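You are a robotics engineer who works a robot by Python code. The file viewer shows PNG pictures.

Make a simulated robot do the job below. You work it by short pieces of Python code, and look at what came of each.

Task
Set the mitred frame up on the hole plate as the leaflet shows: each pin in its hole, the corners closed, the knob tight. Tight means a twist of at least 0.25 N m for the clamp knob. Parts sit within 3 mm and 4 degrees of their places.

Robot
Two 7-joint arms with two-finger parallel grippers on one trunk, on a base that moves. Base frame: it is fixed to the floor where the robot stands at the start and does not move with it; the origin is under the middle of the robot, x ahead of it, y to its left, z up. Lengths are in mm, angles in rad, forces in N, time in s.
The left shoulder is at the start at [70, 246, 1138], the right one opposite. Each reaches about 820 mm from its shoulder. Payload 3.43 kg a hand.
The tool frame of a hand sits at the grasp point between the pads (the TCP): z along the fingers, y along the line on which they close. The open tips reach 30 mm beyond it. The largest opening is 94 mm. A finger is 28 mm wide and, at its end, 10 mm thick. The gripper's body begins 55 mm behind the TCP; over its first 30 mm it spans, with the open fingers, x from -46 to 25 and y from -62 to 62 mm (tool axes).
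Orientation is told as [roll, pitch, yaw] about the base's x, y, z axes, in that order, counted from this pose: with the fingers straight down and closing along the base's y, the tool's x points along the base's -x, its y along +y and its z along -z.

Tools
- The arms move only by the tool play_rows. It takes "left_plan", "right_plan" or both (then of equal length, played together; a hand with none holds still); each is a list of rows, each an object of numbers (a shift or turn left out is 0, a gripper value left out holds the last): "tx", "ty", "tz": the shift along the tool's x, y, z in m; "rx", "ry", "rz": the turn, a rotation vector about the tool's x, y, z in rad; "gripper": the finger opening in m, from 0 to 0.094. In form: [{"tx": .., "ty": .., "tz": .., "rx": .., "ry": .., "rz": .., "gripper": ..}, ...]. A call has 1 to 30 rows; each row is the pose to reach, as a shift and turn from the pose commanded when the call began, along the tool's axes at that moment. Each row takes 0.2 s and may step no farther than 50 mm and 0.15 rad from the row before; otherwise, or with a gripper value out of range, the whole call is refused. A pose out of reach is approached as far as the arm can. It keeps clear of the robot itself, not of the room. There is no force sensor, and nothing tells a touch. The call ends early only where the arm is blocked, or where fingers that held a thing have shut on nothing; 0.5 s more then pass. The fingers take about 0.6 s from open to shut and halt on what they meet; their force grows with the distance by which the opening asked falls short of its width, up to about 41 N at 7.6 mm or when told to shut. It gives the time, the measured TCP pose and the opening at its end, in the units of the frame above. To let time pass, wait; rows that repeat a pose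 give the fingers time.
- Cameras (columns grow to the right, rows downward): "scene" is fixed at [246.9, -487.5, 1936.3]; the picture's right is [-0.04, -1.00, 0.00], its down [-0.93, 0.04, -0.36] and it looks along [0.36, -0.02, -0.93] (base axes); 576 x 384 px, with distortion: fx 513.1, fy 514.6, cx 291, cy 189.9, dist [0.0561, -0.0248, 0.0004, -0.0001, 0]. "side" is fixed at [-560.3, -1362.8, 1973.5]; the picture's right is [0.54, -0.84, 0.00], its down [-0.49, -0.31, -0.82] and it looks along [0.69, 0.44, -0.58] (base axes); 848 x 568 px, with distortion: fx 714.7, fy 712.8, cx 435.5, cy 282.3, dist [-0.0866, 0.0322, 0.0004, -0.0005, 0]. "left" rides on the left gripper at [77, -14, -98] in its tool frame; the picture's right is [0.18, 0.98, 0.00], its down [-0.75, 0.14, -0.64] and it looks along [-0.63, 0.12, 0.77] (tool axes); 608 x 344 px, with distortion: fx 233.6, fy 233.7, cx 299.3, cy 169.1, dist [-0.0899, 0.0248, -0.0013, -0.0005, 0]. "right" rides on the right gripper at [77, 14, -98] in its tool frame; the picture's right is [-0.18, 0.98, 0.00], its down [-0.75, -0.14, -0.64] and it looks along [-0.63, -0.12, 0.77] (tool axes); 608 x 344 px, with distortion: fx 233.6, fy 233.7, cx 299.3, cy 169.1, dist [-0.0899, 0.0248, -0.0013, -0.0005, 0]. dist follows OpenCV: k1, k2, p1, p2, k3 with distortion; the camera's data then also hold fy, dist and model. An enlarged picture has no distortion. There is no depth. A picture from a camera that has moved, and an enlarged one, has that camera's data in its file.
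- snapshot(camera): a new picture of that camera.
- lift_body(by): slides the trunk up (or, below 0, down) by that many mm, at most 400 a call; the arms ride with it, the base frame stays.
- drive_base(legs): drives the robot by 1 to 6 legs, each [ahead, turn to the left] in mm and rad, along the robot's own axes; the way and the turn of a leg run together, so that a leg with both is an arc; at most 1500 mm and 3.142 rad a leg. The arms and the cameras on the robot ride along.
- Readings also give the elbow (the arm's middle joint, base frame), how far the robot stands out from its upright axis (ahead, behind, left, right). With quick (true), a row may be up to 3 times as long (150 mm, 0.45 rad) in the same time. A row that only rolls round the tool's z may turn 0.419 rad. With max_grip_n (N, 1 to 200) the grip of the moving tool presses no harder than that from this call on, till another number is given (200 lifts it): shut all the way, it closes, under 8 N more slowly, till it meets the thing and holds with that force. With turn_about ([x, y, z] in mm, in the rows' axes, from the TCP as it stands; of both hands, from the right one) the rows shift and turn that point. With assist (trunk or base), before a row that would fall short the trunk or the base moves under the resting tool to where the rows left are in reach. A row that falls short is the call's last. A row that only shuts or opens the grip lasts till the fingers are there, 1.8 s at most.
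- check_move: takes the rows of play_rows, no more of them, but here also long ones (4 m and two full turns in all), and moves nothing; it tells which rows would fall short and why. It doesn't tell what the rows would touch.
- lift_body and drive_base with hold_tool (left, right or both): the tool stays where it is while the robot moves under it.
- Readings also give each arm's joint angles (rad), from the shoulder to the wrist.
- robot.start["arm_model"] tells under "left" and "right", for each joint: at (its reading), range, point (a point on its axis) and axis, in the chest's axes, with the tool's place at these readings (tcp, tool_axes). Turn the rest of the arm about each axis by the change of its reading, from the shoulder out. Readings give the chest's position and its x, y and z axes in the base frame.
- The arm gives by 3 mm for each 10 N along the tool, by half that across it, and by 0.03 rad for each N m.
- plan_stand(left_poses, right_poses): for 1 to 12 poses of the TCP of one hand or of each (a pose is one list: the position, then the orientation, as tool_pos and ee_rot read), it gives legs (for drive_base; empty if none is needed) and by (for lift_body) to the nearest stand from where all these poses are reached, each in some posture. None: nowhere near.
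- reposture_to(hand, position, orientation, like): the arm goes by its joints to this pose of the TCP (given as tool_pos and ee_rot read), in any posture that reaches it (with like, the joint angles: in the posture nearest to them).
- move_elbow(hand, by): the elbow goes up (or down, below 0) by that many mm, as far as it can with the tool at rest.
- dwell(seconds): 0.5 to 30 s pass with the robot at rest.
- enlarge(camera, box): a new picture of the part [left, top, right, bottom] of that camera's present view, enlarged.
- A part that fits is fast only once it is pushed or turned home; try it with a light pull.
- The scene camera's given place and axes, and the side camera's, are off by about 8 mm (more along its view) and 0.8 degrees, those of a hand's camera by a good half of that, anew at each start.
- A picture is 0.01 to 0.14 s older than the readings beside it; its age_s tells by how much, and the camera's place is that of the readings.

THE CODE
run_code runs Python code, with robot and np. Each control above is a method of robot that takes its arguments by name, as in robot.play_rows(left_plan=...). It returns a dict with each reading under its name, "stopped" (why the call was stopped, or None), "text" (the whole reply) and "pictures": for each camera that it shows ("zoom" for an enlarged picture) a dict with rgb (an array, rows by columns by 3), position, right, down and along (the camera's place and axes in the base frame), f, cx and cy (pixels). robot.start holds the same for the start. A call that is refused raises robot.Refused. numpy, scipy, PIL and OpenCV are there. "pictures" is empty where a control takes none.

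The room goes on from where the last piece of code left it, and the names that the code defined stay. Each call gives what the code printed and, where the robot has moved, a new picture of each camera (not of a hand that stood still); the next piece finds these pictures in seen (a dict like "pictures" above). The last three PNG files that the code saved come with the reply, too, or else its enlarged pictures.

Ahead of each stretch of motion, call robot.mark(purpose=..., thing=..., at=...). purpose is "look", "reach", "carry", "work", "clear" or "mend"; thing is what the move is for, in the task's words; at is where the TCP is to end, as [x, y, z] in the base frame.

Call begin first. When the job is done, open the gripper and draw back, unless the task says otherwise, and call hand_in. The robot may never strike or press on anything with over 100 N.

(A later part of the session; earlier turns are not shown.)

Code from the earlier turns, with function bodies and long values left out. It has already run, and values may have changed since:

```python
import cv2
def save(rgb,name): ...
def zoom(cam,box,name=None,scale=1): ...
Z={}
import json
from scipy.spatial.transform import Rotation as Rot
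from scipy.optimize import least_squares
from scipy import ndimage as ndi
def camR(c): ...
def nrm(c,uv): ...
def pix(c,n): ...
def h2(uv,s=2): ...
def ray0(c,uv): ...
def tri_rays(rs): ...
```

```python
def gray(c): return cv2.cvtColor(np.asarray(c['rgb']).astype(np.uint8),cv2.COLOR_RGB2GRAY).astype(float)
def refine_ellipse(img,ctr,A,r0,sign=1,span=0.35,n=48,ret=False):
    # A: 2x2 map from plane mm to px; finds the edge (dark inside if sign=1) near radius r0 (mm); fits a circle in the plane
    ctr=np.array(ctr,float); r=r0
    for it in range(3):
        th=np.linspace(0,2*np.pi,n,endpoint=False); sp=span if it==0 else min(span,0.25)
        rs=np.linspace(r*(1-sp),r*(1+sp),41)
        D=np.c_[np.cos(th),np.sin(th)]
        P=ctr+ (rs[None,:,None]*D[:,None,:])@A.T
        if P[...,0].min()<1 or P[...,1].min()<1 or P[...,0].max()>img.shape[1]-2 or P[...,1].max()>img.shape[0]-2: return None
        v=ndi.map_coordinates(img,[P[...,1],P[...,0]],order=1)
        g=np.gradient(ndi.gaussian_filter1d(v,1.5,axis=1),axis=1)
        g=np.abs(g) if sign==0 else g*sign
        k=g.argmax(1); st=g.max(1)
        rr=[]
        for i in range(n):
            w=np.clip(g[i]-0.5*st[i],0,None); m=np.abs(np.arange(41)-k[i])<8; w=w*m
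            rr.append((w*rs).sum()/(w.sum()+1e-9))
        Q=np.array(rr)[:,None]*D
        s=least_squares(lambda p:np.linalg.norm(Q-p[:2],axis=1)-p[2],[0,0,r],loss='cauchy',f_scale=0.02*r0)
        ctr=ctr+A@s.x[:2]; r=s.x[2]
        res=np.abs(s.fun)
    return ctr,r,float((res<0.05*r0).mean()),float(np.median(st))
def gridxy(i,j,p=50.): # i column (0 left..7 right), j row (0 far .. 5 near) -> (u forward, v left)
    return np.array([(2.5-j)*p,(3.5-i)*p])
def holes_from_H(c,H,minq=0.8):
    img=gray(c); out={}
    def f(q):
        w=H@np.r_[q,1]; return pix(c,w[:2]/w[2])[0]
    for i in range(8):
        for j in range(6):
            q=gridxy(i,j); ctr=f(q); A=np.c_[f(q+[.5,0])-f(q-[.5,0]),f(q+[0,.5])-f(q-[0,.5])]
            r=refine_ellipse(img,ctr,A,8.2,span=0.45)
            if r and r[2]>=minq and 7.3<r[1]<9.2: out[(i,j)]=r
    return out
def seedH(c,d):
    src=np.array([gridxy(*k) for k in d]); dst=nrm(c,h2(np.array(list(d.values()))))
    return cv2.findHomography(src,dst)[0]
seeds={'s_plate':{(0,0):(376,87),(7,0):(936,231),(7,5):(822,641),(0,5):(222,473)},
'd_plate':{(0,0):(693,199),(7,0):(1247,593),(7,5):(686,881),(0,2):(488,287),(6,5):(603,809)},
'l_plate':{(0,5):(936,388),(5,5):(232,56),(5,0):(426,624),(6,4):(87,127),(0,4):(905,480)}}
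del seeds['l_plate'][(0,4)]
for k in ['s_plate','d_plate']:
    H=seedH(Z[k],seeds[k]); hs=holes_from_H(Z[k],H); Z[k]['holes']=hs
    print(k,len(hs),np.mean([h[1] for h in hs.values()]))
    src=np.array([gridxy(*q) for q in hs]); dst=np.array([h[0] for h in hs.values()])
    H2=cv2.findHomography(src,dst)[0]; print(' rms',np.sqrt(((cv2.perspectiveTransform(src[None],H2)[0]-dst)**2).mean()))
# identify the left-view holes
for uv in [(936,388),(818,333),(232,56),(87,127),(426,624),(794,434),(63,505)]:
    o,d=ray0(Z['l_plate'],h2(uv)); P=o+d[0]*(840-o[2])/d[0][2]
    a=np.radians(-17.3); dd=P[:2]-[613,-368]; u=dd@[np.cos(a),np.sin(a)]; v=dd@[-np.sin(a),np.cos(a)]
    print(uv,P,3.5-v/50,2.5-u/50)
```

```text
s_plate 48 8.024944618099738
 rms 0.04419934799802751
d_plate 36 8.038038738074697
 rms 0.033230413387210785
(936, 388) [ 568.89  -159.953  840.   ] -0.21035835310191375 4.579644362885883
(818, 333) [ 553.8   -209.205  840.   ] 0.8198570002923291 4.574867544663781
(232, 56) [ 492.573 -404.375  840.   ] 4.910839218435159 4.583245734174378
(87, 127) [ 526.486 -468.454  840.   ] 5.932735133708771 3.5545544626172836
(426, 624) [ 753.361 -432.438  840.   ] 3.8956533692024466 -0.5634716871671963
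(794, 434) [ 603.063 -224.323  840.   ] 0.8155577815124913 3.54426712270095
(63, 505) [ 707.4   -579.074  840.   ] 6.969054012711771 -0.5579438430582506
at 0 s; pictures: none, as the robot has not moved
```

```python
seeds['l_plate']={(0,5):(936,388),(5,5):(232,56),(4,0):(426,624),(6,4):(87,127),(1,4):(794,434),(7,0):(63,505)}
k='l_plate';H=seedH(Z[k],seeds[k]); Z[k]['holes']=holes_from_H(Z[k],H,0.7); print(len(Z[k]['holes']))
Z['r_all']['holes']={(7,5):(h2((617.5,347)),),(0,5):(h2((1062,387.5)),),(1,5):(h2((1001,383)),),(0,4):(h2((1016,431)),)}
CAMS=['scene','side','left','right']
CORR={c:np.zeros(6) for c in CAMS}
for k in Z: Z[k]['cam']={'s':'scene','d':'side','l':'left','r':'right'}[k[0]]
def campose(c,corr=None):
    e=(corr or CORR)[c['cam']]; R=camR(c)
    return np.array(c['position'],float)+R@e[:3], R@Rot.from_rotvec(e[3:]).as_matrix()
def projn(c,P,corr=None):
    o,R=campose(c,corr); q=(np.asarray(P,float).reshape(-1,3)-o)@R; return q[:,:2]/q[:,2:]
def proj(c,P): return pix(c,projn(c,P))
def ray(c,uv):
    o,R=campose(c); n=nrm(c,uv); d=np.c_[n,np.ones(len(n))]@R.T
    return o,d/np.linalg.norm(d,axis=1)[:,None]
def onz(c,uv,z):
    o,d=ray(c,uv); return np.squeeze(o+d*((z-o[2])/d[:,2:]))
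def plateP(pl,uvw):
    uvw=np.asarray(uvw,float); a=pl[3]; R=np.array([[np.cos(a),-np.sin(a),0],[np.sin(a),np.cos(a),0],[0,0,1]])
    return pl[:3]+uvw@R.T
def res0(x):
    corr={c:x[6*i:6*i+6] for i,c in enumerate(CAMS)}; pl=x[24:28]; p=x[28]; out=[]
    for k in ['s_plate','d_plate','l_plate','r_all']:
        c=Z[k]; ks=list(c['holes']); P=plateP(pl,[np.r_[gridxy(*q,p),0] for q in ks])
        out.append(((projn(c,P,corr)-nrm(c,[c['holes'][q][0] for q in ks]))*c['f']/(0.15 if k!='r_all' else 0.5)).ravel())
    for c in CAMS:
        s=1 if c in('scene','side') else .55
        out.append(corr[c]/(s*np.array([5,5,8,.008,.008,.008])))
    out.append([(p-50)/PS])
    return np.concatenate(out)
for PS in (5,0.01):
    s=least_squares(res0,np.r_[np.zeros(24),613,-368,840,-0.3,50],x_scale='jac')
    print(s.cost,s.x[24:],np.sqrt(np.diag(np.linalg.inv(s.jac.T@s.jac)))[24:]); print(s.x[:24].reshape(4,6)*[1,1,1,57.3,57.3,57.3])
CORR={c:s.x[6*i:6*i+6].copy() for i,c in enumerate(CAMS)}; PL=s.x[24:28].copy()
```

```text
32
20.316997733075393 [ 626.828 -363.955  844.189   -0.304   50.061] [2.906 2.062 3.36  0.002 0.202]
[[ -0.843  -6.3   -19.42    0.631   0.165  -0.583]
 [ -2.197   3.361   6.173   0.19    0.013   0.349]
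 [  0.583  -5.242   1.633   0.298  -0.186   0.101]
 [ -0.104   3.859   0.655  -0.254  -0.054   0.017]]
20.363236459904616 [ 626.272 -363.987  844.871   -0.304   50.   ] [2.257 2.058 2.499 0.002 0.01 ]
[[ -0.928  -5.992 -18.818   0.63    0.164  -0.586]
 [ -2.597   3.112   7.72    0.19    0.009   0.347]
 [  0.24   -5.372   1.219   0.298  -0.184   0.098]
 [  0.052   3.981   0.57   -0.261  -0.044   0.016]]
at 0 s; pictures: none, as the robot has not moved
```

```python
def toPl(P,pl=None):
    pl=PL if pl is None else pl
    a=pl[3]; R=np.array([[np.cos(a),-np.sin(a),0],[np.sin(a),np.cos(a),0],[0,0,1]])
    return (np.asarray(P,float)-pl[:3])@R
def tri(*obs):
    P,e=tri_rays([ray(Z[k] if isinstance(k,str) else k,h2(uv)) for k,uv in obs]); return toPl(P),e
print('stud top',tri(('s_plate',(575,311)),('d_plate',(679,358)),('l_plate',(369,525))))
ps=[(562,135),(753,187),(530,316),(724,369),(495,504),(692,559)]
pd=[(939,211),(1143,361),(730,336),(934,492),(514,467),(717,629)]
for a,b in zip(ps,pd): print('pin',tri(('s_pins',a),('d_pins',b)))
print('block top',tri(('s_pins',(332,604)),('d_pins',(286,616))),tri(('s_pins',(738,719)),('d_pins',(702,964))),tri(('s_pins',(825,160)),('d_pins',(1352,541))))
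print('block bottom',tri(('s_pins',(313,621)),('d_pins',(284,718))),tri(('s_pins',(708,732)),('d_pins',(698,1069))))
print('knob',tri(('s_tubes',(534,79)),('d_tubes',(1172,224))))
for nm,a,b in [('L far tip',(513,163),(1036,297)),('L far in',(449,196),(888,284)),('L near in',(340,665),(122,712)),('L near tip',(383,738),(110,824)),
  ('S1 far tip',(618,176),(1211,384)),('S1 far in',(664,237),(1220,492)),('S1 near tip',(544,565),(600,751)),('S1 near in',(610,524),(770,759)),
  ('S2 far tip',(802,197),(1533,541)),('S2 far in',(841,260),(1529,652)),('S2 near tip',(681,568),(840,863)),('S2 near in',(752,539),(1015,886))]:
    print(nm,tri(('s_tubes',a),('d_tubes',b)))
print('L near tip bottom',tri(('s_tubes',(375,750)),('d_tubes',(109,909))))
print('bar hole',tri(('s_plate',(1041,520.5)),('d_plate',(1122,980))))
for a,b in [((1063,341),(1338,828)),((1109,352),(1391,870)),((971,697),(840,1101))]: print('bar corner',tri(('s_plate',a),('d_plate',b)))
print('T4 near in',tri(('s_t4',(481,641)),('d_plate',(478,191))))
S0=robot.start['pictures']
for c in S0: S0[c]['cam']=c
for a,b in [((416,41),(553,207)),((373,177),(497,331)),((181,123),(385,251)),((508,119),(653,349)),((477,380),(459,483)),((79,17),(373,184))]:
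    P,e=tri_rays([ray(S0['scene'],a),ray(S0['side'],b)]);print('leaflet/table',toPl(P),e)
print('robot',toPl([0,0,0]))
print('legs',toPl(onz(S0['side'],(260,427),0)),toPl(onz(S0['scene'],(101,288),0)),toPl(onz(S0['scene'],(389,371),0)))
```

```text
stud top (array([-0.177, -0.053, 67.747]), [0.66, 0.76, 0.5])
pin (array([  78.464, -467.43 ,   20.059]), [0.19, 0.19])
pin (array([  77.81 , -522.44 ,   20.321]), [0.27, 0.27])
pin (array([  23.276, -467.222,   20.447]), [0.09, 0.09])
pin (array([  22.936, -522.189,   20.381]), [0.16, 0.16])
pin (array([ -31.751, -466.793,   20.103]), [0.19, 0.19])
pin (array([ -32.088, -521.733,   19.943]), [0.3, 0.3])
block top (array([ -60.838, -436.17 ,  -22.823]), [0.25, 0.25]) (array([ -62.235, -552.049,  -21.744]), [0.18, 0.18]) (array([ 107.428, -553.146,  -22.138]), [0.14, 0.14])
block bottom (array([ -61.098, -436.474,  -49.355]), [0.1, 0.1]) (array([ -61.8  , -552.083,  -49.441]), [0.15, 0.15])
knob (array([ 393.882, -377.688,  -22.236]), [0.14, 0.14])
L far tip (array([ 341.515, -376.121,  -21.743]), [0.41, 0.41])
L far in (array([ 314.013, -347.821,  -20.994]), [1.38, 1.38])
L near in (array([  49.155, -344.321,  -20.808]), [0.16, 0.16])
L near tip (array([  20.163, -371.765,  -21.697]), [0.4, 0.4])
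S1 far tip (array([ 348.539, -430.282,  -21.489]), [0.31, 0.31])
S1 far in (array([ 320.28 , -459.118,  -23.768]), [0.46, 0.46])
S1 near tip (array([ 126.137, -430.302,  -19.885]), [0.65, 0.65])
S1 near in (array([ 156.306, -458.095,  -20.934]), [0.6, 0.6])
S2 far tip (array([ 361.941, -524.538,  -21.195]), [0.18, 0.18])
S2 far in (array([ 331.718, -549.223,  -24.004]), [0.71, 0.71])
S2 near tip (array([ 142.333, -495.007,  -20.344]), [0.15, 0.15])
S2 near in (array([ 167.593, -526.824,  -20.853]), [0.87, 0.87])
L near tip bottom (array([  20.851, -372.257,  -48.846]), [0.32, 0.32])
bar hole (array([ -17.296, -276.19 ,  -38.006]), [0.11, 0.11])
bar corner (array([  92.353, -263.546,  -37.442]), [0.08, 0.08])
bar corner (array([  93.249, -291.455,  -39.191]), [0.46, 0.46])
bar corner (array([-126.048, -261.5  ,  -39.038]), [0.41, 0.41])
T4 near in (array([ 77.927, 265.81 , -20.618]), [0.29, 0.29])
leaflet/table [ 381.975 -301.027  260.773] [0.03, 0.03]
leaflet/table [ 210.546 -298.706  -45.139] [0.11, 0.11]
leaflet/table [227.225 207.779 -51.982] [0.67, 0.67]
leaflet/table [ 469.877 -600.097  -56.299] [1.82, 1.82]
leaflet/table [-186.182 -603.23   -48.295] [2.87, 2.87]
leaflet/table [459.323 588.255 -48.533] [2.61, 2.61]
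robot [-706.553  159.644 -844.871]
legs [-148.275  549.342 -844.871] [-142.027  551.474 -844.871] [-141.741 -556.57  -844.871]
at 0 s; pictures: none, as the robot has not moved
```

```python
_zoom=zoom
def zoom(cam,box,name=None,scale=1):
    z=robot.enlarge(camera=cam,box=[int(round(b)) for b in box])['pictures']['zoom']; z['cam']=cam
    if name:
        im=z['rgb']
        if scale!=1: im=cv2.resize(im,None,fx=scale,fy=scale,interpolation=cv2.INTER_CUBIC)
        save(im,name)
    return z
SZ={'scene':(576,384),'side':(848,568),'left':(608,344),'right':(608,344)}
def zoom_at(cam,P,mag=6,name=None,scale=1,base=None):
    c=base or S0[cam]; uv=proj(c,P)[0]; W,H=SZ[cam]; w,h=W/mag,H/mag
    l=np.clip(uv[0]-w/2,0,W-w); t=np.clip(uv[1]-h/2,0,H-h)
    return zoom(cam,[l,t,l+w,t+h],name,scale)
def modelH(c,pl=None):
    pl=PL if pl is None else pl
    o,R=campose(c); a=pl[3]
    return R.T@np.c_[[np.cos(a),np.sin(a),0],[-np.sin(a),np.cos(a),0],pl[:3]-o]
for cam in ['scene','side']:
    for mag in [1.2,2,6]:
        z=zoom_at(cam,plateP(PL,[50,-100,0]),mag); hs=holes_from_H(z,modelH(z),0.7)
        ks=list(hs); e=np.array([hs[q][0] for q in ks])-proj(z,plateP(PL,[np.r_[gridxy(*q),0] for q in ks]))
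        print(cam,mag,len(ks),e.mean(0),e.mean(0)/mag)
    z=S0[cam]; hs=holes_from_H(z,modelH(z),0.6)
    ks=list(hs); e=np.array([hs[q][0] for q in ks])-proj(z,plateP(PL,[np.r_[gridxy(*q),0] for q in ks])); print(cam,'raw',len(ks),e.mean(0))
pts={'pins':([23,-495,10],5),'knob':([394,-378,-30],6),'Lfar':([290,-360,-25],6),'Lnear':([70,-360,-25],6),'Sfar':([320,-490,-25],6),'Snear':([170,-480,-25],6),'barfar':([50,-276,-40],6),'barnear':([-80,-276,-40],6),
'T4far':([330,280,-25],6),'T4near':([100,280,-25],6),'stud':([0,0,30],6),'tubes':([200,-440,-25],2.8),'bar':([-17,-276,-40],3.6)}
for k,(p,m) in pts.items():
    Z['s6_'+k]=zoom_at('scene',plateP(PL,p),m); Z['d6_'+k]=zoom_at('side',plateP(PL,p),6 if m>3 else 5)
PT=[]
for u in(-75,75):
    for v in(-110,110):
        z=zoom_at('scene',plateP(PL,[u,v,0]),4); z['holes']=holes_from_H(z,modelH(z)); PT.append(z)
z=zoom_at('side',plateP(PL,[20,-20,0]),5); z['holes']=holes_from_H(z,modelH(z)); PT.append(z)
print([len(z['holes']) for z in PT])
save(cv2.resize(Z['d6_knob']['rgb'][150:420,250:600],None,fx=4,fy=4,interpolation=cv2.INTER_CUBIC),'a.png')
save(cv2.resize(Z['d6_stud']['rgb'][150:420,250:600],None,fx=4,fy=4,interpolation=cv2.INTER_CUBIC),'b.png')
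zoom('side',[0,60,420,568],'c.png',2);
```

```text
scene 1.2 45 [-0.156 -0.206] [-0.13  -0.172]
scene 2 47 [ 0.003 -0.015] [ 0.001 -0.008]
scene 6 11 [0.782 0.877] [0.13  0.146]
scene raw 39 [-0.241 -0.196]
side 1.2 1 [-0.169 -0.089] [-0.141 -0.074]
side 2 35 [-0.126 -0.111] [-0.063 -0.056]
side 6 31 [0.454 0.254] [0.076 0.042]
Traceback (most recent call last):
  File "code10", line 25, in <module>
    ks=list(hs); e=np.array([hs[q][0] for q in ks])-proj(z,plateP(PL,[np.r_[gridxy(*q),0] for q in ks])); print(cam,'raw',len(ks),e.mean(0))
                                                           ~~~~~~^^^^^^^^^^^^^^^^^^^^^^^^^^^^^^^^^^^^^^
  File "code8", line 21, in plateP
    return pl[:3]+uvw@R.T
                  ~~~^~~~
ValueError: matmul: Input operand 1 has a mismatch in its core dimension 0, with gufunc signature (n?,k),(k,m?)->(n?,m?) (size 3 is different from 0)
at 0 s; pictures: 020_zoom.png, 021_zoom.png, 022_zoom.png
```

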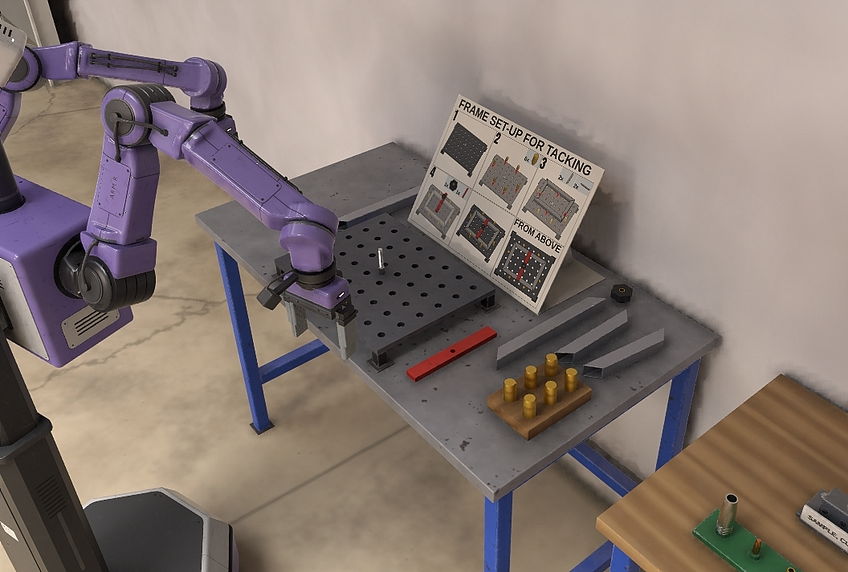

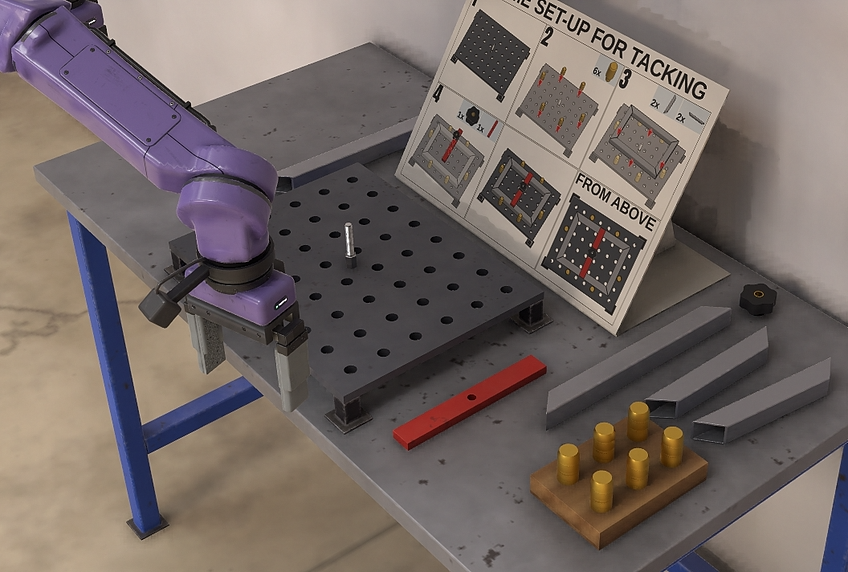

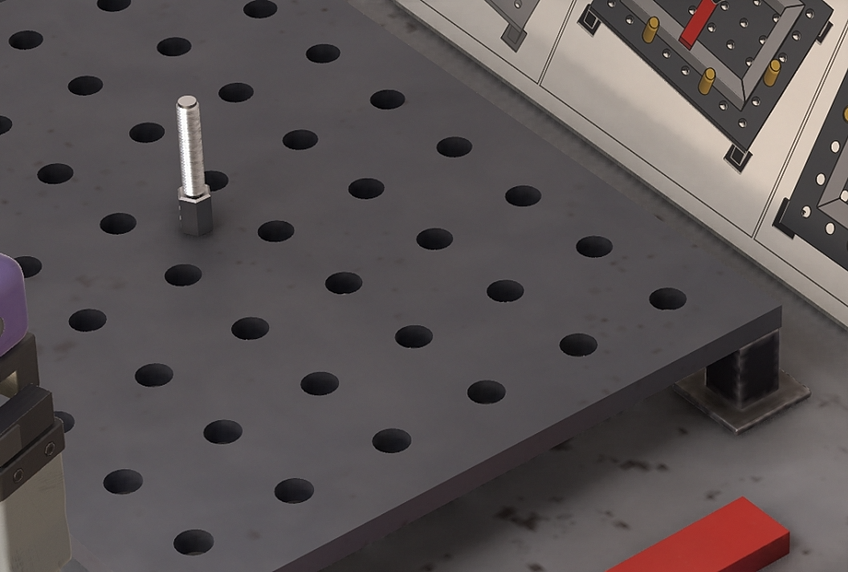

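```python
_nrm,_pix=nrm,pix
def nrm(c,uv): return _nrm(c,np.asarray(uv,float)+.5)
def pix(c,n): return _pix(c,n)-.5
pts={'pins':([23,-495,10],5),'knob':([394,-378,-30],6),'Lfar':([290,-360,-25],6),'Lnear':([70,-360,-25],6),'Sfar':([320,-490,-25],6),'Snear':([170,-480,-25],6),'barfar':([50,-276,-40],6),'barnear':([-80,-276,-40],6),
'T4far':([330,280,-25],6),'T4near':([100,280,-25],6),'stud':([0,0,30],6),'tubes':([200,-440,-25],2.8),'bar':([-17,-276,-40],3.6)}
for k,(p,m) in pts.items():
    Z['s6_'+k]=zoom_at('scene',plateP(PL,p),m); Z['d6_'+k]=zoom_at('side',plateP(PL,p),6 if m>3 else 5)
PT=[]
for u in(-75,75):
    for v in(-110,110):
        z=zoom_at('scene',plateP(PL,[u,v,0]),4); z['holes']=holes_from_H(z,modelH(z)); PT.append(z)
z=zoom_at('side',plateP(PL,[20,-20,0]),5); z['holes']=holes_from_H(z,modelH(z)); PT.append(z)
print([len(z['holes']) for z in PT])
save(cv2.resize(Z['d6_knob']['rgb'][150:420,250:600],None,fx=3,fy=3,interpolation=cv2.INTER_CUBIC),'a.png')
save(cv2.resize(Z['d6_stud']['rgb'][180:380,300:550],None,fx=4,fy=4,interpolation=cv2.INTER_CUBIC),'b.png')
Z['d_robot']=zoom('side',[0,60,420,568],'c.png',2);
```

```text
[17, 18, 17, 17, 36]
at 0 s; pictures: a.png, b.png, c.png
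```

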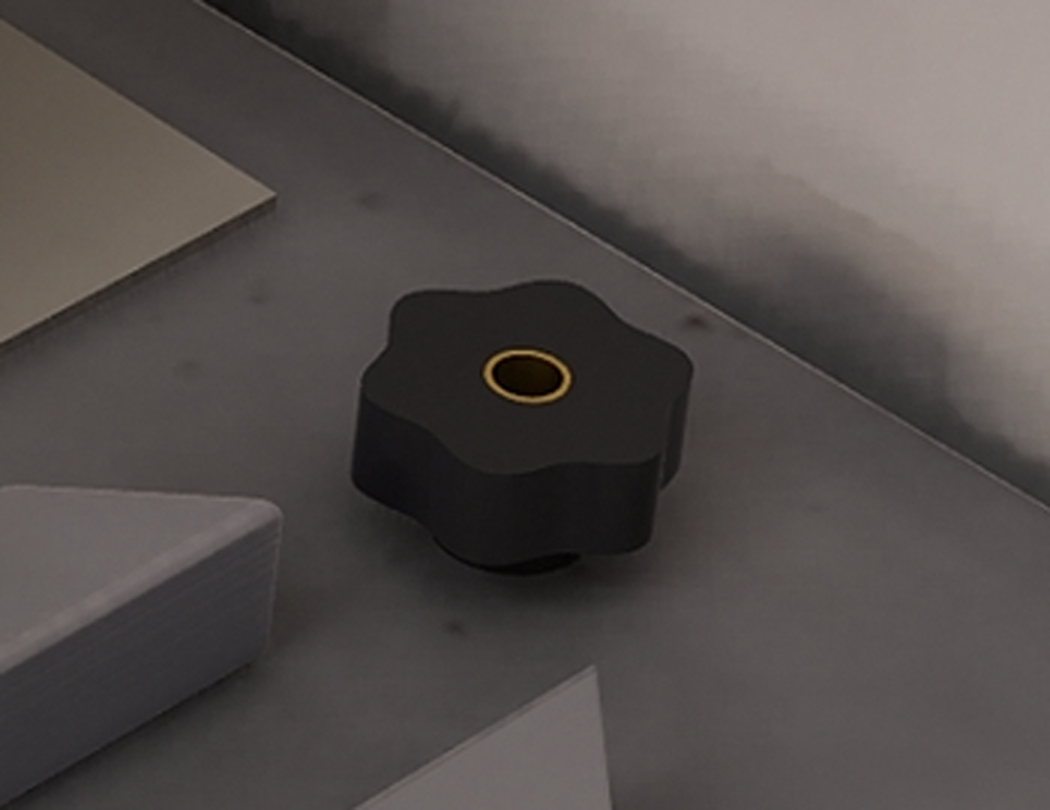

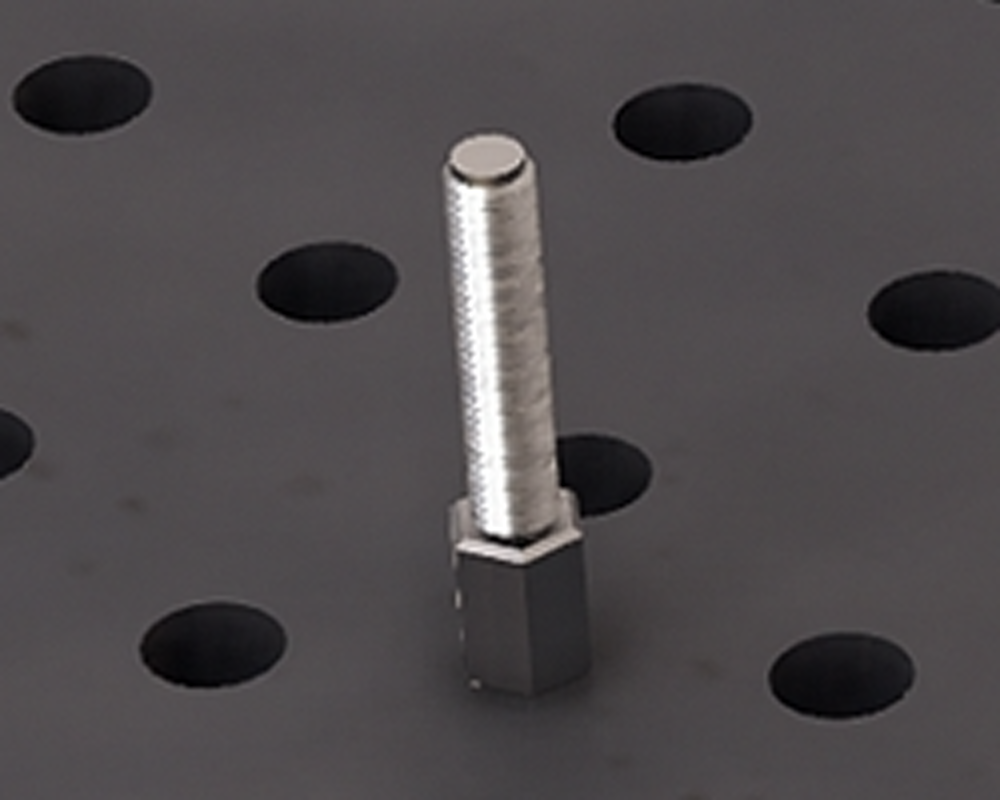

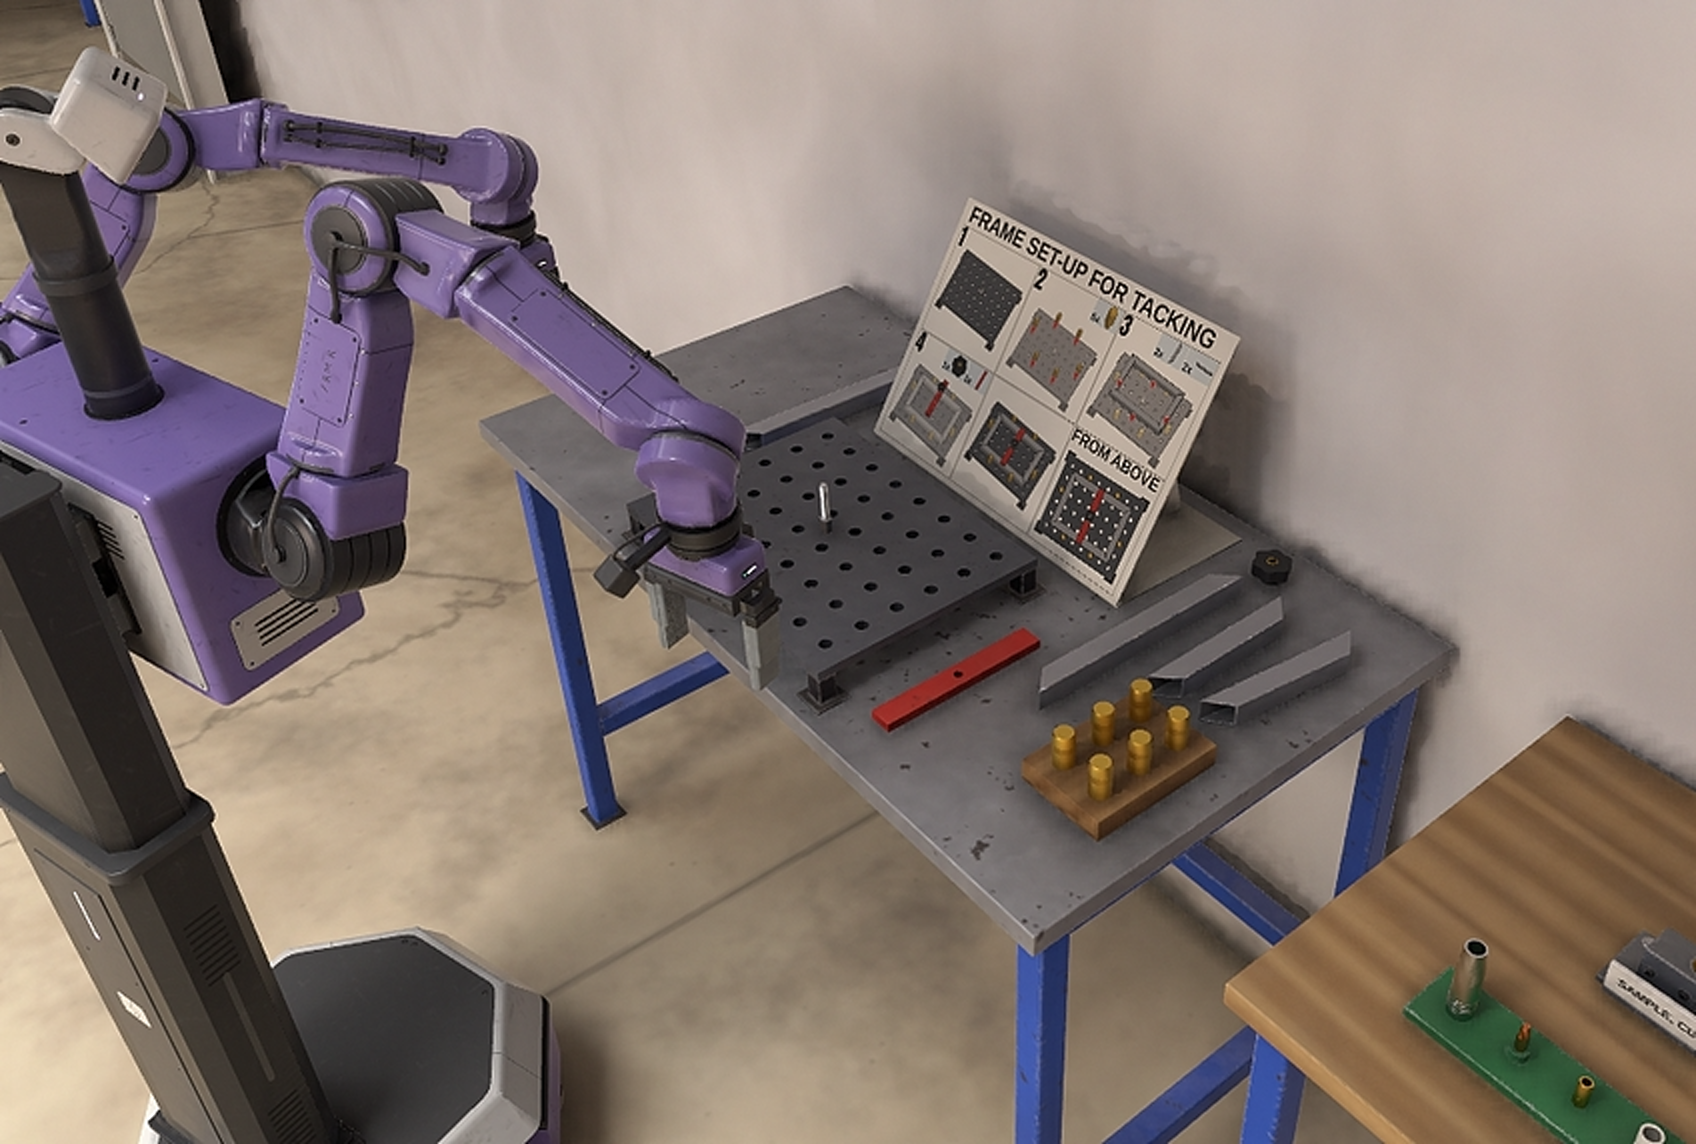

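```python
def res1(x):
    corr={c:x[6*i:6*i+6] for i,c in enumerate(CAMS)}; pl=x[24:28]; out=[]
    for c in PT+[Z['l_plate'],Z['r_all']]:
        ks=list(c['holes']); P=plateP(pl,[np.r_[gridxy(*q),0] for q in ks])
        out.append(((projn(c,P,corr)-nrm(c,[c['holes'][q][0] for q in ks]))*c['f']/(0.15 if c['cam']!='right' else 0.5)).ravel())
    for c in CAMS:
        s=1 if c in('scene','side') else .55
        out.append(corr[c]/(s*np.array([5,5,12,.008,.008,.008])))
    return np.concatenate(out)
s=least_squares(res1,np.r_[np.concatenate([CORR[c] for c in CAMS]),PL],x_scale='jac')
print(s.cost,s.x[24:]); print(s.x[:24].reshape(4,6)*[1,1,1,57.3,57.3,57.3])
CORR={c:s.x[6*i:6*i+6].copy() for i,c in enumerate(CAMS)}; PL=s.x[24:28].copy()
for a,b in zip(ps,pd): print('pin',tri(('s_pins',a),('d_pins',b)))
for uv in [(365,615),(230,703),(150,497),(285,412)]:
    o,d=ray(Z['d_robot'],h2(uv)); print('chest',o+d[0]*(-165-o[1])/d[0][1])
for uv in [(545,998),(420,928)]: print('base',onz(Z['d_robot'],h2(uv),250))
AM=robot.start['arm_model']
def fk(hand,q,full=False):
    m=AM[hand]; R=np.eye(3); t=np.zeros(3); pts=[];axs=[]
    for i in range(7):
        p=np.array(m['point'][i]); a=np.array(m['axis'][i]); a=a/np.linalg.norm(a)
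        pts.append(R@p+t); axs.append(R@a)
        Ri=cv2.Rodrigues(a*(q[i]-m['at'][i]))[0]
        t=R@(p-Ri@p)+t; R=R@Ri
    tcp=R@np.array(m['tcp'])+t; T=R@np.array(m['tool_axes']).T
    return (tcp,T,np.array(pts),np.array(axs)) if full else (tcp,T)
R0=np.diag([-1.,1,-1])
def Rof(rpy): return Rot.from_euler('xyz',rpy).as_matrix()@R0
def rpyof(R): return Rot.from_matrix(R@R0).as_euler('xyz')
def ik(hand,p,R,q0,it=60):
    q=np.array(q0,float); lo,hi=np.array(AM[hand]['range']).T
    for _ in range(it):
        tcp,T,pts,axs=fk(hand,q,True)
        e=np.r_[(p-tcp)/300,cv2.Rodrigues(R@T.T)[0].ravel()]
        if np.linalg.norm(e)<1e-4: break
        J=np.r_[np.cross(axs,tcp-pts).T/300,axs.T]
        dq=J.T@np.linalg.solve(J@J.T+1e-3*np.eye(6),e)
        q=np.clip(q+dq*min(1,0.3/np.abs(dq).max()),lo+.02,hi-.02)
    return q,np.linalg.norm(e)
def P6(uvw,yaw=0): return [float(x) for x in np.r_[plateP(PL,uvw),0,0,PL[3]+yaw]]
R_all=[P6([78,-522,20]),P6([-32,-522,20]),P6([125,75,40]),P6([-125,75,40]),P6([-125,-75,40]),P6([25,175,40]),P6([251,-524,-15]),P6([0,0,80]),P6([-17,-276,-17])]
print(robot.plan_stand(right_poses=R_all,left_poses=[P6([210,280,-15]),P6([97,0,35],-1.57)])['text'])
print(robot.plan_stand(right_poses=R_all+[P6([394,-378,-12])],left_poses=[P6([210,280,-15]),P6([97,0,35],-1.57)])['text'])
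```

```text
19.282468883074404 [ 626.155 -363.658  845.871   -0.304]
[[ -2.524  -6.938 -20.008   0.623   0.2    -0.612]
 [ -2.823   1.951   6.969   0.193  -0.006   0.338]
 [  0.211  -5.343   0.856   0.304  -0.218   0.082]
 [ -0.312   3.881  -0.077  -0.253  -0.039   0.005]]
pin (array([  78.64 , -467.229,   20.082]), [0.07, 0.07])
pin (array([  77.987, -522.263,   20.364]), [0.14, 0.14])
pin (array([  23.437, -467.019,   20.46 ]), [0.02, 0.02])
pin (array([  23.098, -522.011,   20.415]), [0.04, 0.04])
pin (array([ -31.606, -466.589,   20.107]), [0.08, 0.08])
pin (array([ -31.943, -521.555,   19.969]), [0.19, 0.19])
chest [ 127.736 -165.     969.203]
chest [ -29.16  -165.     970.411]
chest [ -29.825 -165.    1209.364]
chest [ 110.428 -165.    1221.426]
base [ 216.746 -160.986  250.   ]
base [206.73   71.102 250.   ]
legs: [[0.0, -0.895], [480.2, 0.0], [0.0, 0.895]]
by: 100.0
legs: None
by: None
at 0 s; pictures: scene, side
```

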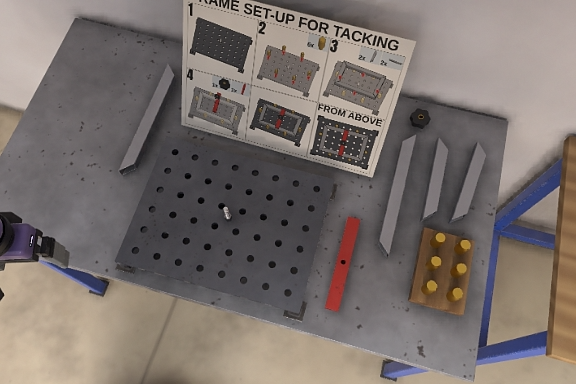

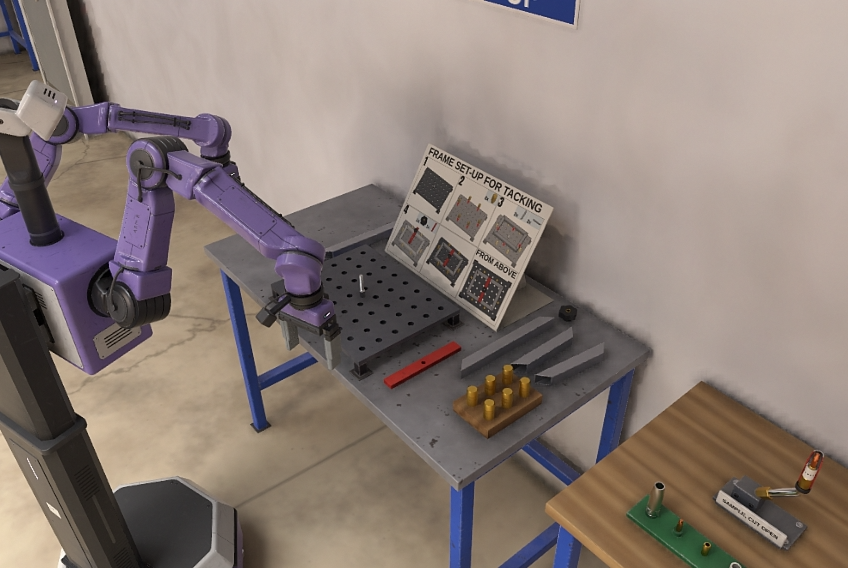

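```python
for q4 in (0.035,0.3,0.5,0.7,1.0,2.51):
    q=np.array(AM['right']['at']);q[3]=q4; _,_,pts,_=fk('right',q,True); print(q4,np.linalg.norm(pts[5]-pts[1]))
ST=robot.start
CMD={h:(np.array(ST[h+'_tool_pos'],float),Rof([0,0,0])) for h in('left','right')}
def row_to(hand,p,R,g=None,ref=None):
    p0,Rr=ref or CMD[hand]; t=Rr.T@(np.asarray(p,float)-p0)/1000; r=Rot.from_matrix(Rr.T@R).as_rotvec()
    d=dict(tx=float(t[0]),ty=float(t[1]),tz=float(t[2]),rx=float(r[0]),ry=float(r[1]),rz=float(r[2]))
    if g is not None: d['gripper']=float(g)/1000
    return d
def rel(stand,uvw,yaw):
    a=np.radians(stand[2]); d=np.array(uvw[:2],float)-stand[:2]
    return np.array([d@[np.cos(a),np.sin(a)],d@[-np.sin(a),np.cos(a)],PL[2]+uvw[2]]),Rof([0,0,np.radians(yaw)-a])
stand=np.array([-365,-50,5.])
for yaw in (0,45,90):
  for tgt in [(-125,-75),(-125,75),(25,175),(125,75)]:
    seq=[((-32,-522,100),yaw),((-32,-522,25),yaw),((-32,-522,120),yaw),((*tgt,120),yaw),((*tgt,45),yaw)]
    r=robot.check_move(right_plan=[row_to('right',*rel(stand,*s_)) for s_ in seq]); print(yaw,tgt,r['text'][:400])
print(r.keys())
```

```text
0.035 624.9517726708793
0.3 625.8878130475744
0.5 619.3600521669737
0.7 606.6770699007086
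1.0 576.4103280761722
2.51 253.70981648227584
0 (-125, -75) right hand would fall short: row 4, 5 (row 4: joint 4 at its end (1 is at the shoulder); short by 344.0 mm and 0.0 rad; another posture of the arm reaches the last pose; with assist the robot looks for a place from which the rows are in reach)
0 (-125, 75) right hand would fall short: row 4, 5 (row 4: joint 4 at its end (1 is at the shoulder); short by 488.0 mm and 0.0 rad; another posture of the arm reaches the last pose; with assist the robot looks for a place from which the rows are in reach)
0 (25, 175) right hand would fall short: row 4, 5 (row 4: the arm would meet the robot's body; short by 562.0 mm and 0.0 rad; another posture of the arm reaches the last pose; with assist the robot looks for a place from which the rows are in reach)
0 (125, 75) right hand would fall short: row 4, 5 (row 4: the arm would meet the other arm; short by 236.0 mm and 0.0 rad; the last pose is in reach with the trunk moved by 100.0 mm; with assist the robot looks for a place from which the rows are in reach)
45 (-125, -75) right hand would fall short: row 4, 5 (row 4: joint 4 at its end (1 is at the shoulder); short by 344.0 mm and 0.0 rad; another posture of the arm reaches the last pose; with assist the robot looks for a place from which the rows are in reach)
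45 (-125, 75) right hand would fall short: row 4, 5 (row 4: joint 4 at its end (1 is at the shoulder); short by 486.0 mm and 0.0 rad; another posture of the arm reaches the last pose; with assist the robot looks for a place from which the rows are in reach)
45 (25, 175) right hand would fall short: row 4, 5 (row 4: the arm would meet the robot's body; short by 498.0 mm and 0.0 rad; another posture of the arm reaches the last pose; with assist the robot looks for a place from which the rows are in reach)
45 (125, 75) right hand would fall short: row 4, 5 (row 4: the arm would meet the other arm; short by 236.0 mm and 0.0 rad; no clear posture reaches the last pose from here; it does with the base 100.0 mm ahead and 0.0 to the left; it does with the tool turned by [-0.401, -0.332, 0.0] rad about the base axes; with assist the robot looks for a place from which the rows are in reach)
90 (-125, -75) right hand would fall short: row 4, 5 (row 4: joint 4 at its end (1 is at the shoulder); short by 350.0 mm and 0.0 rad; another posture of the arm reaches the last pose; with assist the robot looks for a place from which the rows are in reach)
90 (-125, 75) right hand would fall short: row 4, 5 (row 4: joint 4 at its end (1 is at the shoulder); short by 490.0 mm and 0.0 rad; the last pose is in reach with the trunk moved by 50.0 mm; with assist the robot looks for a place from which the rows are in reach)
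90 (25, 175) right hand would fall short: row 4, 5 (row 4: the arm would meet the robot's body; short by 504.0 mm and 0.0 rad; another posture of the arm reaches the last pose; with assist the robot looks for a place from which the rows are in reach)
90 (125, 75) right hand would fall short: row 4, 5 (row 4: the arm would meet the robot's body; short by 237.0 mm and 0.0 rad; no clear posture reaches the last pose from here; it does with the base 100.0 mm ahead and 0.0 to the left; it does with the tool turned by [-0.052, -0.524, 0.0] rad about the base axes; with assist the robot looks for a place from which the rows are in reach)
dict_keys(['stopped', 'text', 'right hand would fall short', 'pictures'])
at 0 s; pictures: scene, side
```

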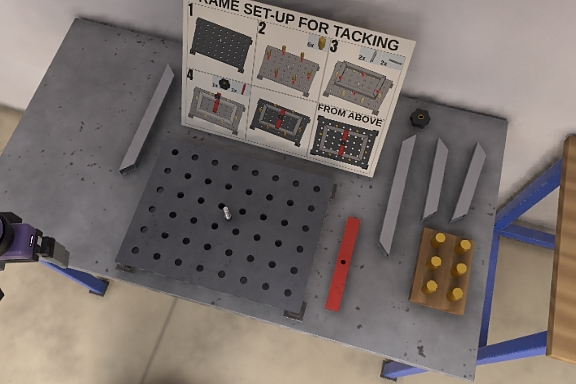

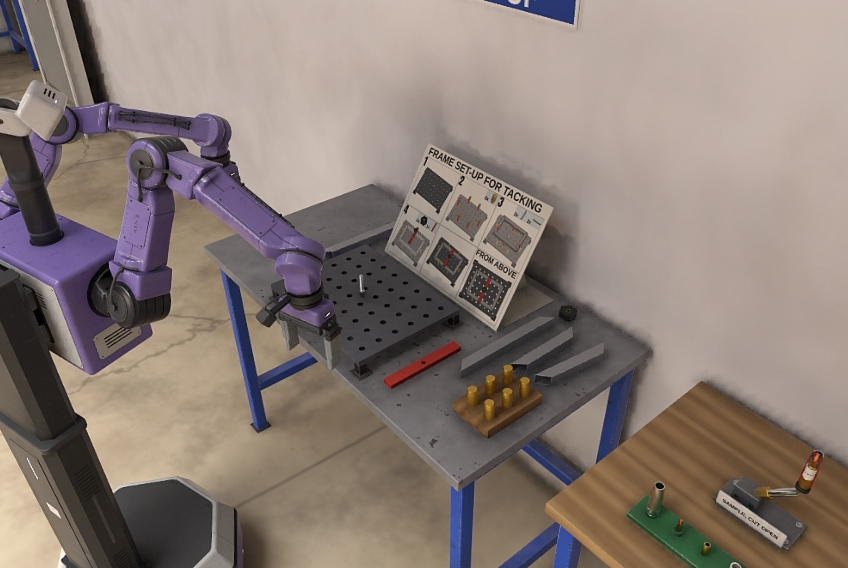

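```python
stand=np.array([-402,-32,0.])
Lp=rel(stand,(150,290,150),0)
for yaw in (0,45):
  for tgt in [(-125,-75),(-125,75),(25,175),(125,75)]:
    seq=[((-32,-522,100),yaw),((-32,-522,25),yaw),((-32,-522,120),yaw),((-15,-300,120),yaw),((max(-50,tgt[0]/2),-150,130),yaw),((*tgt,120),yaw),((*tgt,45),yaw)]
    r=robot.check_move(right_plan=[row_to('right',*rel(stand,*s_)) for s_ in seq],left_plan=[row_to('left',*Lp)]*len(seq)); print(yaw,tgt,r['text'][:300])
```

```text
0 (-125, -75) every row is in reach
0 (-125, 75) right hand would fall short: row 6 (row 6: the arm would meet the robot's body; short by 5.0 mm and 0.0 rad; another posture of the arm reaches the last pose; with assist the robot looks for a place from which the rows are in reach)
0 (25, 175) right hand would fall short: row 6 (row 6: the arm would meet the robot's body; short by 128.0 mm and 0.0 rad; another posture of the arm reaches the last pose; with assist the robot looks for a place from which the rows are in reach)
0 (125, 75) every row is in reach
45 (-125, -75) every row is in reach
45 (-125, 75) right hand would fall short: row 6 (row 6: the arm would meet the robot's body; short by 8.0 mm and 0.0 rad; another posture of the arm reaches the last pose; with assist the robot looks for a place from which the rows are in reach)
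45 (25, 175) right hand would fall short: row 6 (row 6: the arm would meet the robot's body; short by 117.0 mm and 0.0 rad; another posture of the arm reaches the last pose; with assist the robot looks for a place from which the rows are in reach)
45 (125, 75) every row is in reach
at 0 s; pictures: scene, side
```

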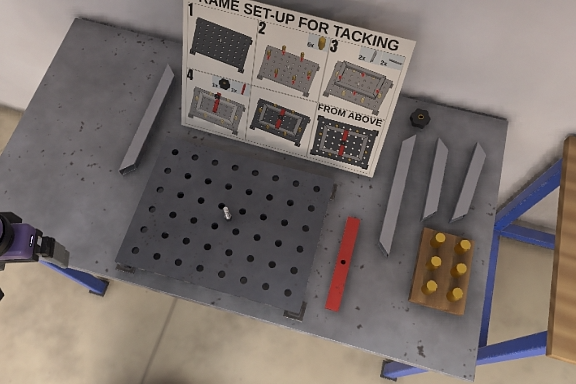

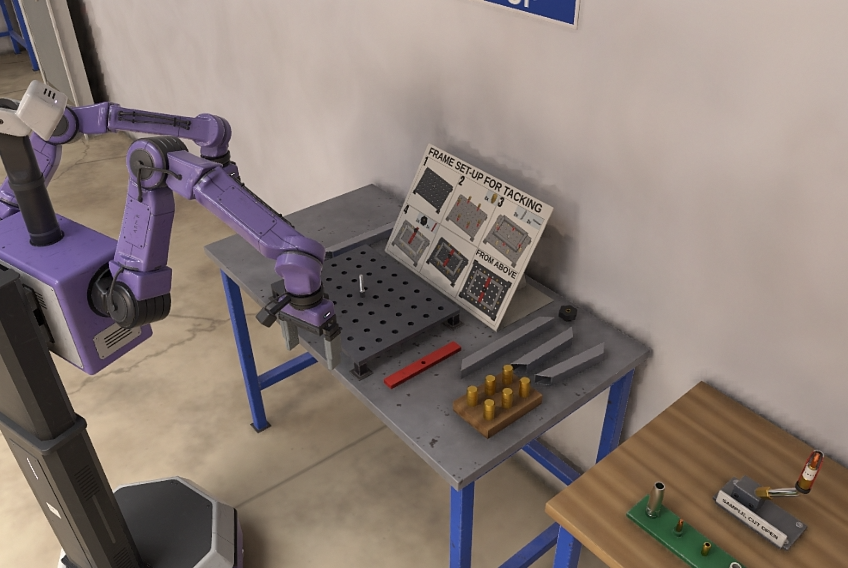

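```python
def chk(stand,seq,Lp):
    r=robot.check_move(right_plan=[row_to('right',*rel(stand,*s_)) for s_ in seq],left_plan=[row_to('left',*Lp)]*len(seq)); return r['text'][:230]
Lp=(np.array([420,330,1050.]),Rof([0,0,0]))
for stand in (np.array([-470,-35,12.]),np.array([-480,-30,15.])):
  for yaw in (0,):
    for tgt in [(-125,-75),(-125,75),(25,175),(125,75),(-25,-175)]:
        seq=[((78,-522,100),yaw),((78,-522,25),yaw),((78,-522,120),yaw),((-15,-300,120),yaw),((max(-50,tgt[0]/2),-150,130),yaw),((*tgt,120),yaw),((*tgt,45),yaw)]
        print(stand,yaw,tgt,chk(stand,seq,Lp))
for stand in (np.array([-380,-16,12.]),):
    for nm,a,ya,b,yb in [('L near',(181,-360),0,(-97,0),-90),('L far',(181,-360),0,(97,0),90),('S2 left',(240,-522),-8,(-10,147),0),('S1 right',(227,-444),0,(10,-147),179),('S1 right',(227,-444),0,(10,-147),-179),('bar',(-17,-276),0,(0,0),0)]:
        m=(np.array(a)+b)/2+[40,0]
        seq=[((100,-480,100),ya),((*a,60),ya),((*a,-15),ya),((*a,40),ya),((*m,100),(ya+yb)/2),((*b,100),yb),((*b,35),yb)]
        print(nm,chk(stand,seq,Lp))
```

```text
[-470.  -35.   12.] 0 (-125, -75) every row is in reach
[-470.  -35.   12.] 0 (-125, 75) every row is in reach
[-470.  -35.   12.] 0 (25, 175) every row is in reach
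[-470.  -35.   12.] 0 (125, 75) every row is in reach
[-470.  -35.   12.] 0 (-25, -175) every row is in reach
[-480.  -30.   15.] 0 (-125, -75) every row is in reach
[-480.  -30.   15.] 0 (-125, 75) every row is in reach
[-480.  -30.   15.] 0 (25, 175) every row is in reach
[-480.  -30.   15.] 0 (125, 75) every row is in reach
[-480.  -30.   15.] 0 (-25, -175) every row is in reach
L near right hand would fall short: row 5 (row 5: the arm would meet the robot's body; short by 46.0 mm and 0.175 rad; another posture of the arm reaches the last pose; with assist the robot looks for a place from which the rows are in r
L far every row is in reach
S2 left right hand would fall short: row 6 (row 6: the arm would meet the robot's body; short by 67.0 mm and 0.0 rad; another posture of the arm reaches the last pose; with assist the robot looks for a place from which the rows are in rea
S1 right every row is in reach
S1 right every row is in reach
bar right hand would fall short: row 2 (row 2: joint 4 at its end (1 is at the shoulder); short by 5.0 mm and 0.0 rad; another posture of the arm reaches the last pose; with assist the robot looks for a place from which the rows are i
at 0 s; pictures: scene, side
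```

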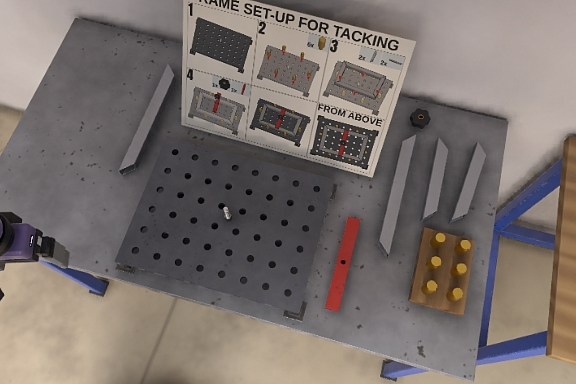

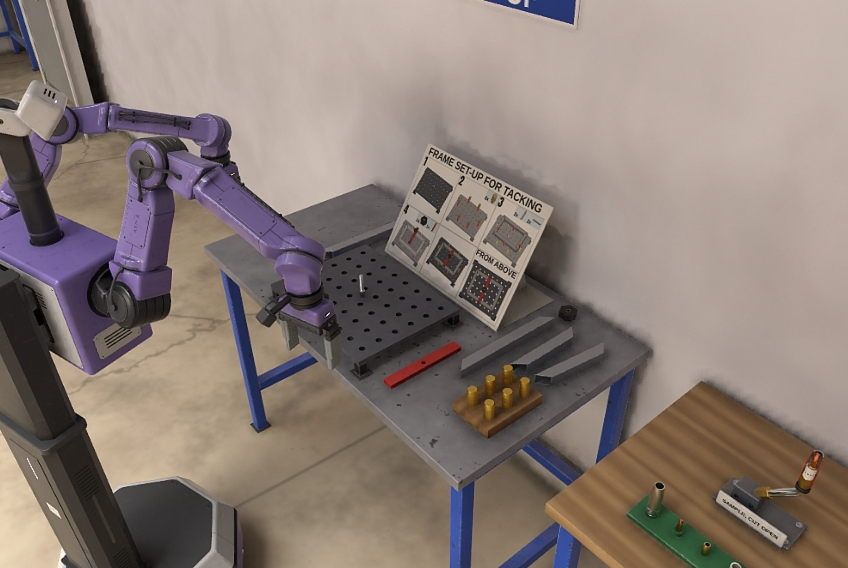

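```python
LOG=[]
def upd(r):
    global ST
    ST=r; LOG.append({k:v for k,v in r.items() if k!='pictures'})
    for c,p in r['pictures'].items(): p['cam']=c
    return r
def drive_to(uv,hd):
    x,y,h=ST['robot x, y, heading']; T=plateP(PL,[*uv,0]); d=T[:2]-[x,y]; a=np.arctan2(d[1],d[0])
    legs=[[0,float(a-h)],[float(np.hypot(*d)),0],[0,float(PL[3]+np.radians(hd)-a)]]; print(legs)
    return upd(robot.drive_base(legs=legs))
def mark(purpose,thing,uvw): robot.mark(purpose=purpose,thing=thing,at=[round(float(x),1) for x in plateP(PL,uvw)])
mark('reach','pin',[78.6,-467.2,30])
r=drive_to((-470,-35),12); print(r['text'])
```

```text
[[0, -0.9907194714660637], [305.1325872513672, 0], [0, 0.8960621439439369]]
time_s: 7.1
left_tool_pos: [634.2, -356.4, 1115.7]
left_ee_rot: [0.0, 0.0, -0.094]
left_gripper_width: 94.2
left_joint angles: [2.51, -0.124, 0.836, 1.288, 0.084, -1.599, 1.34]
left_elbow: [429.1, -93.6, 1355.3]
right_tool_pos: [291.7, -865.2, 1099.8]
right_ee_rot: [0.0, 0.0, -0.095]
right_gripper_width: 93.9
right_joint angles: [2.817, 0.021, -1.395, 1.963, 0.723, -1.325, -1.171]
right_elbow: [301.4, -550.5, 1411.4]
trunk travel left (down, up): [-718.0, 122.0]
robot x, y, heading: [161.4, -257.0, -0.095]
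stands out: [533.0, 272.0, 309.0, 658.0]
chest position: [162.1, -254.7, 1137.8]
chest axes: [[0.9955, -0.0946, 0.0001], [0.0946, 0.9955, 0.0007], [-0.0002, -0.0007, 1.0]]
at 7 s; pictures: scene, right, left, side
```

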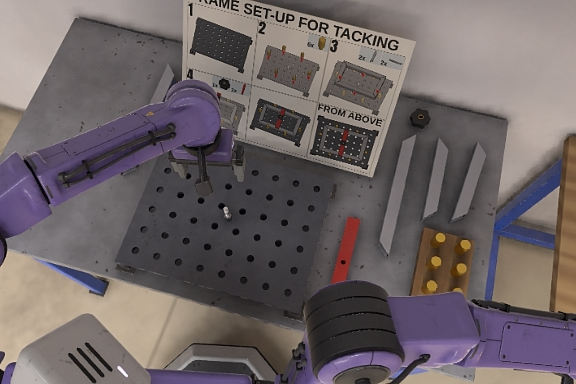

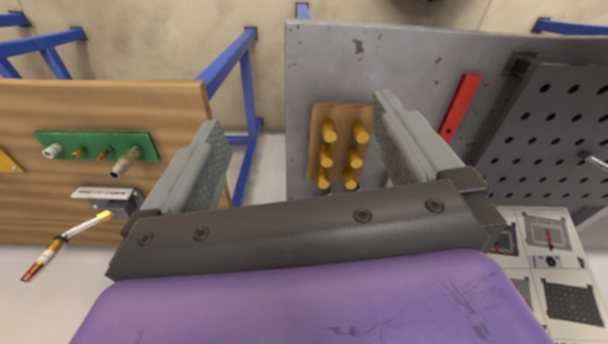

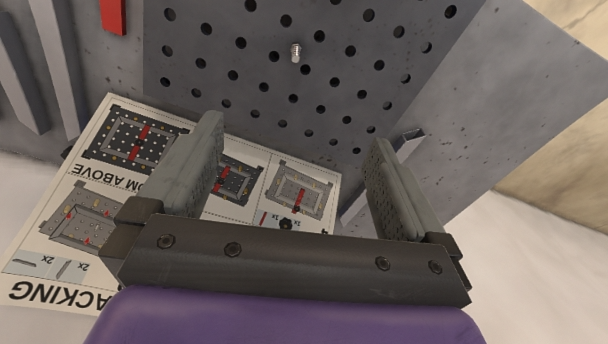

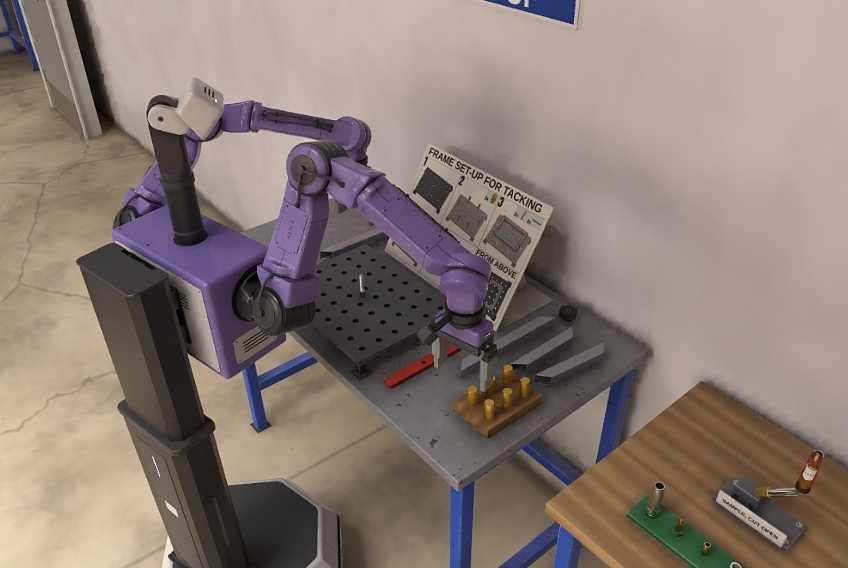

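```python
def tag(z):
    z['st']=len(LOG)-1; return z
LOG.insert(0,{k:v for k,v in robot.start.items() if k!='pictures'})
for z in list(Z.values())+PT: z['st']=0
_z2=zoom
def zoom(*a,**k): return tag(_z2(*a,**k))
Z['d_g1']=zoom_at('side',np.array(ST['right_tool_pos'])+[0,0,40],8,'a.png',2)
Z['s_g1']=zoom_at('scene',np.array(ST['left_tool_pos'])+[0,0,30],6,'b.png',2)
Z['r_g1']=zoom('right',[110,70,500,290],'c.png',2)
print(ST['pictures'].keys(), Z['r_g1']['position'], seen['right']['position'])
```

```text
dict_keys([]) [ 216.2 -843.  1197.8] [ 216.2 -843.  1197.8]
at 7 s; pictures: a.png, b.png, c.png
```

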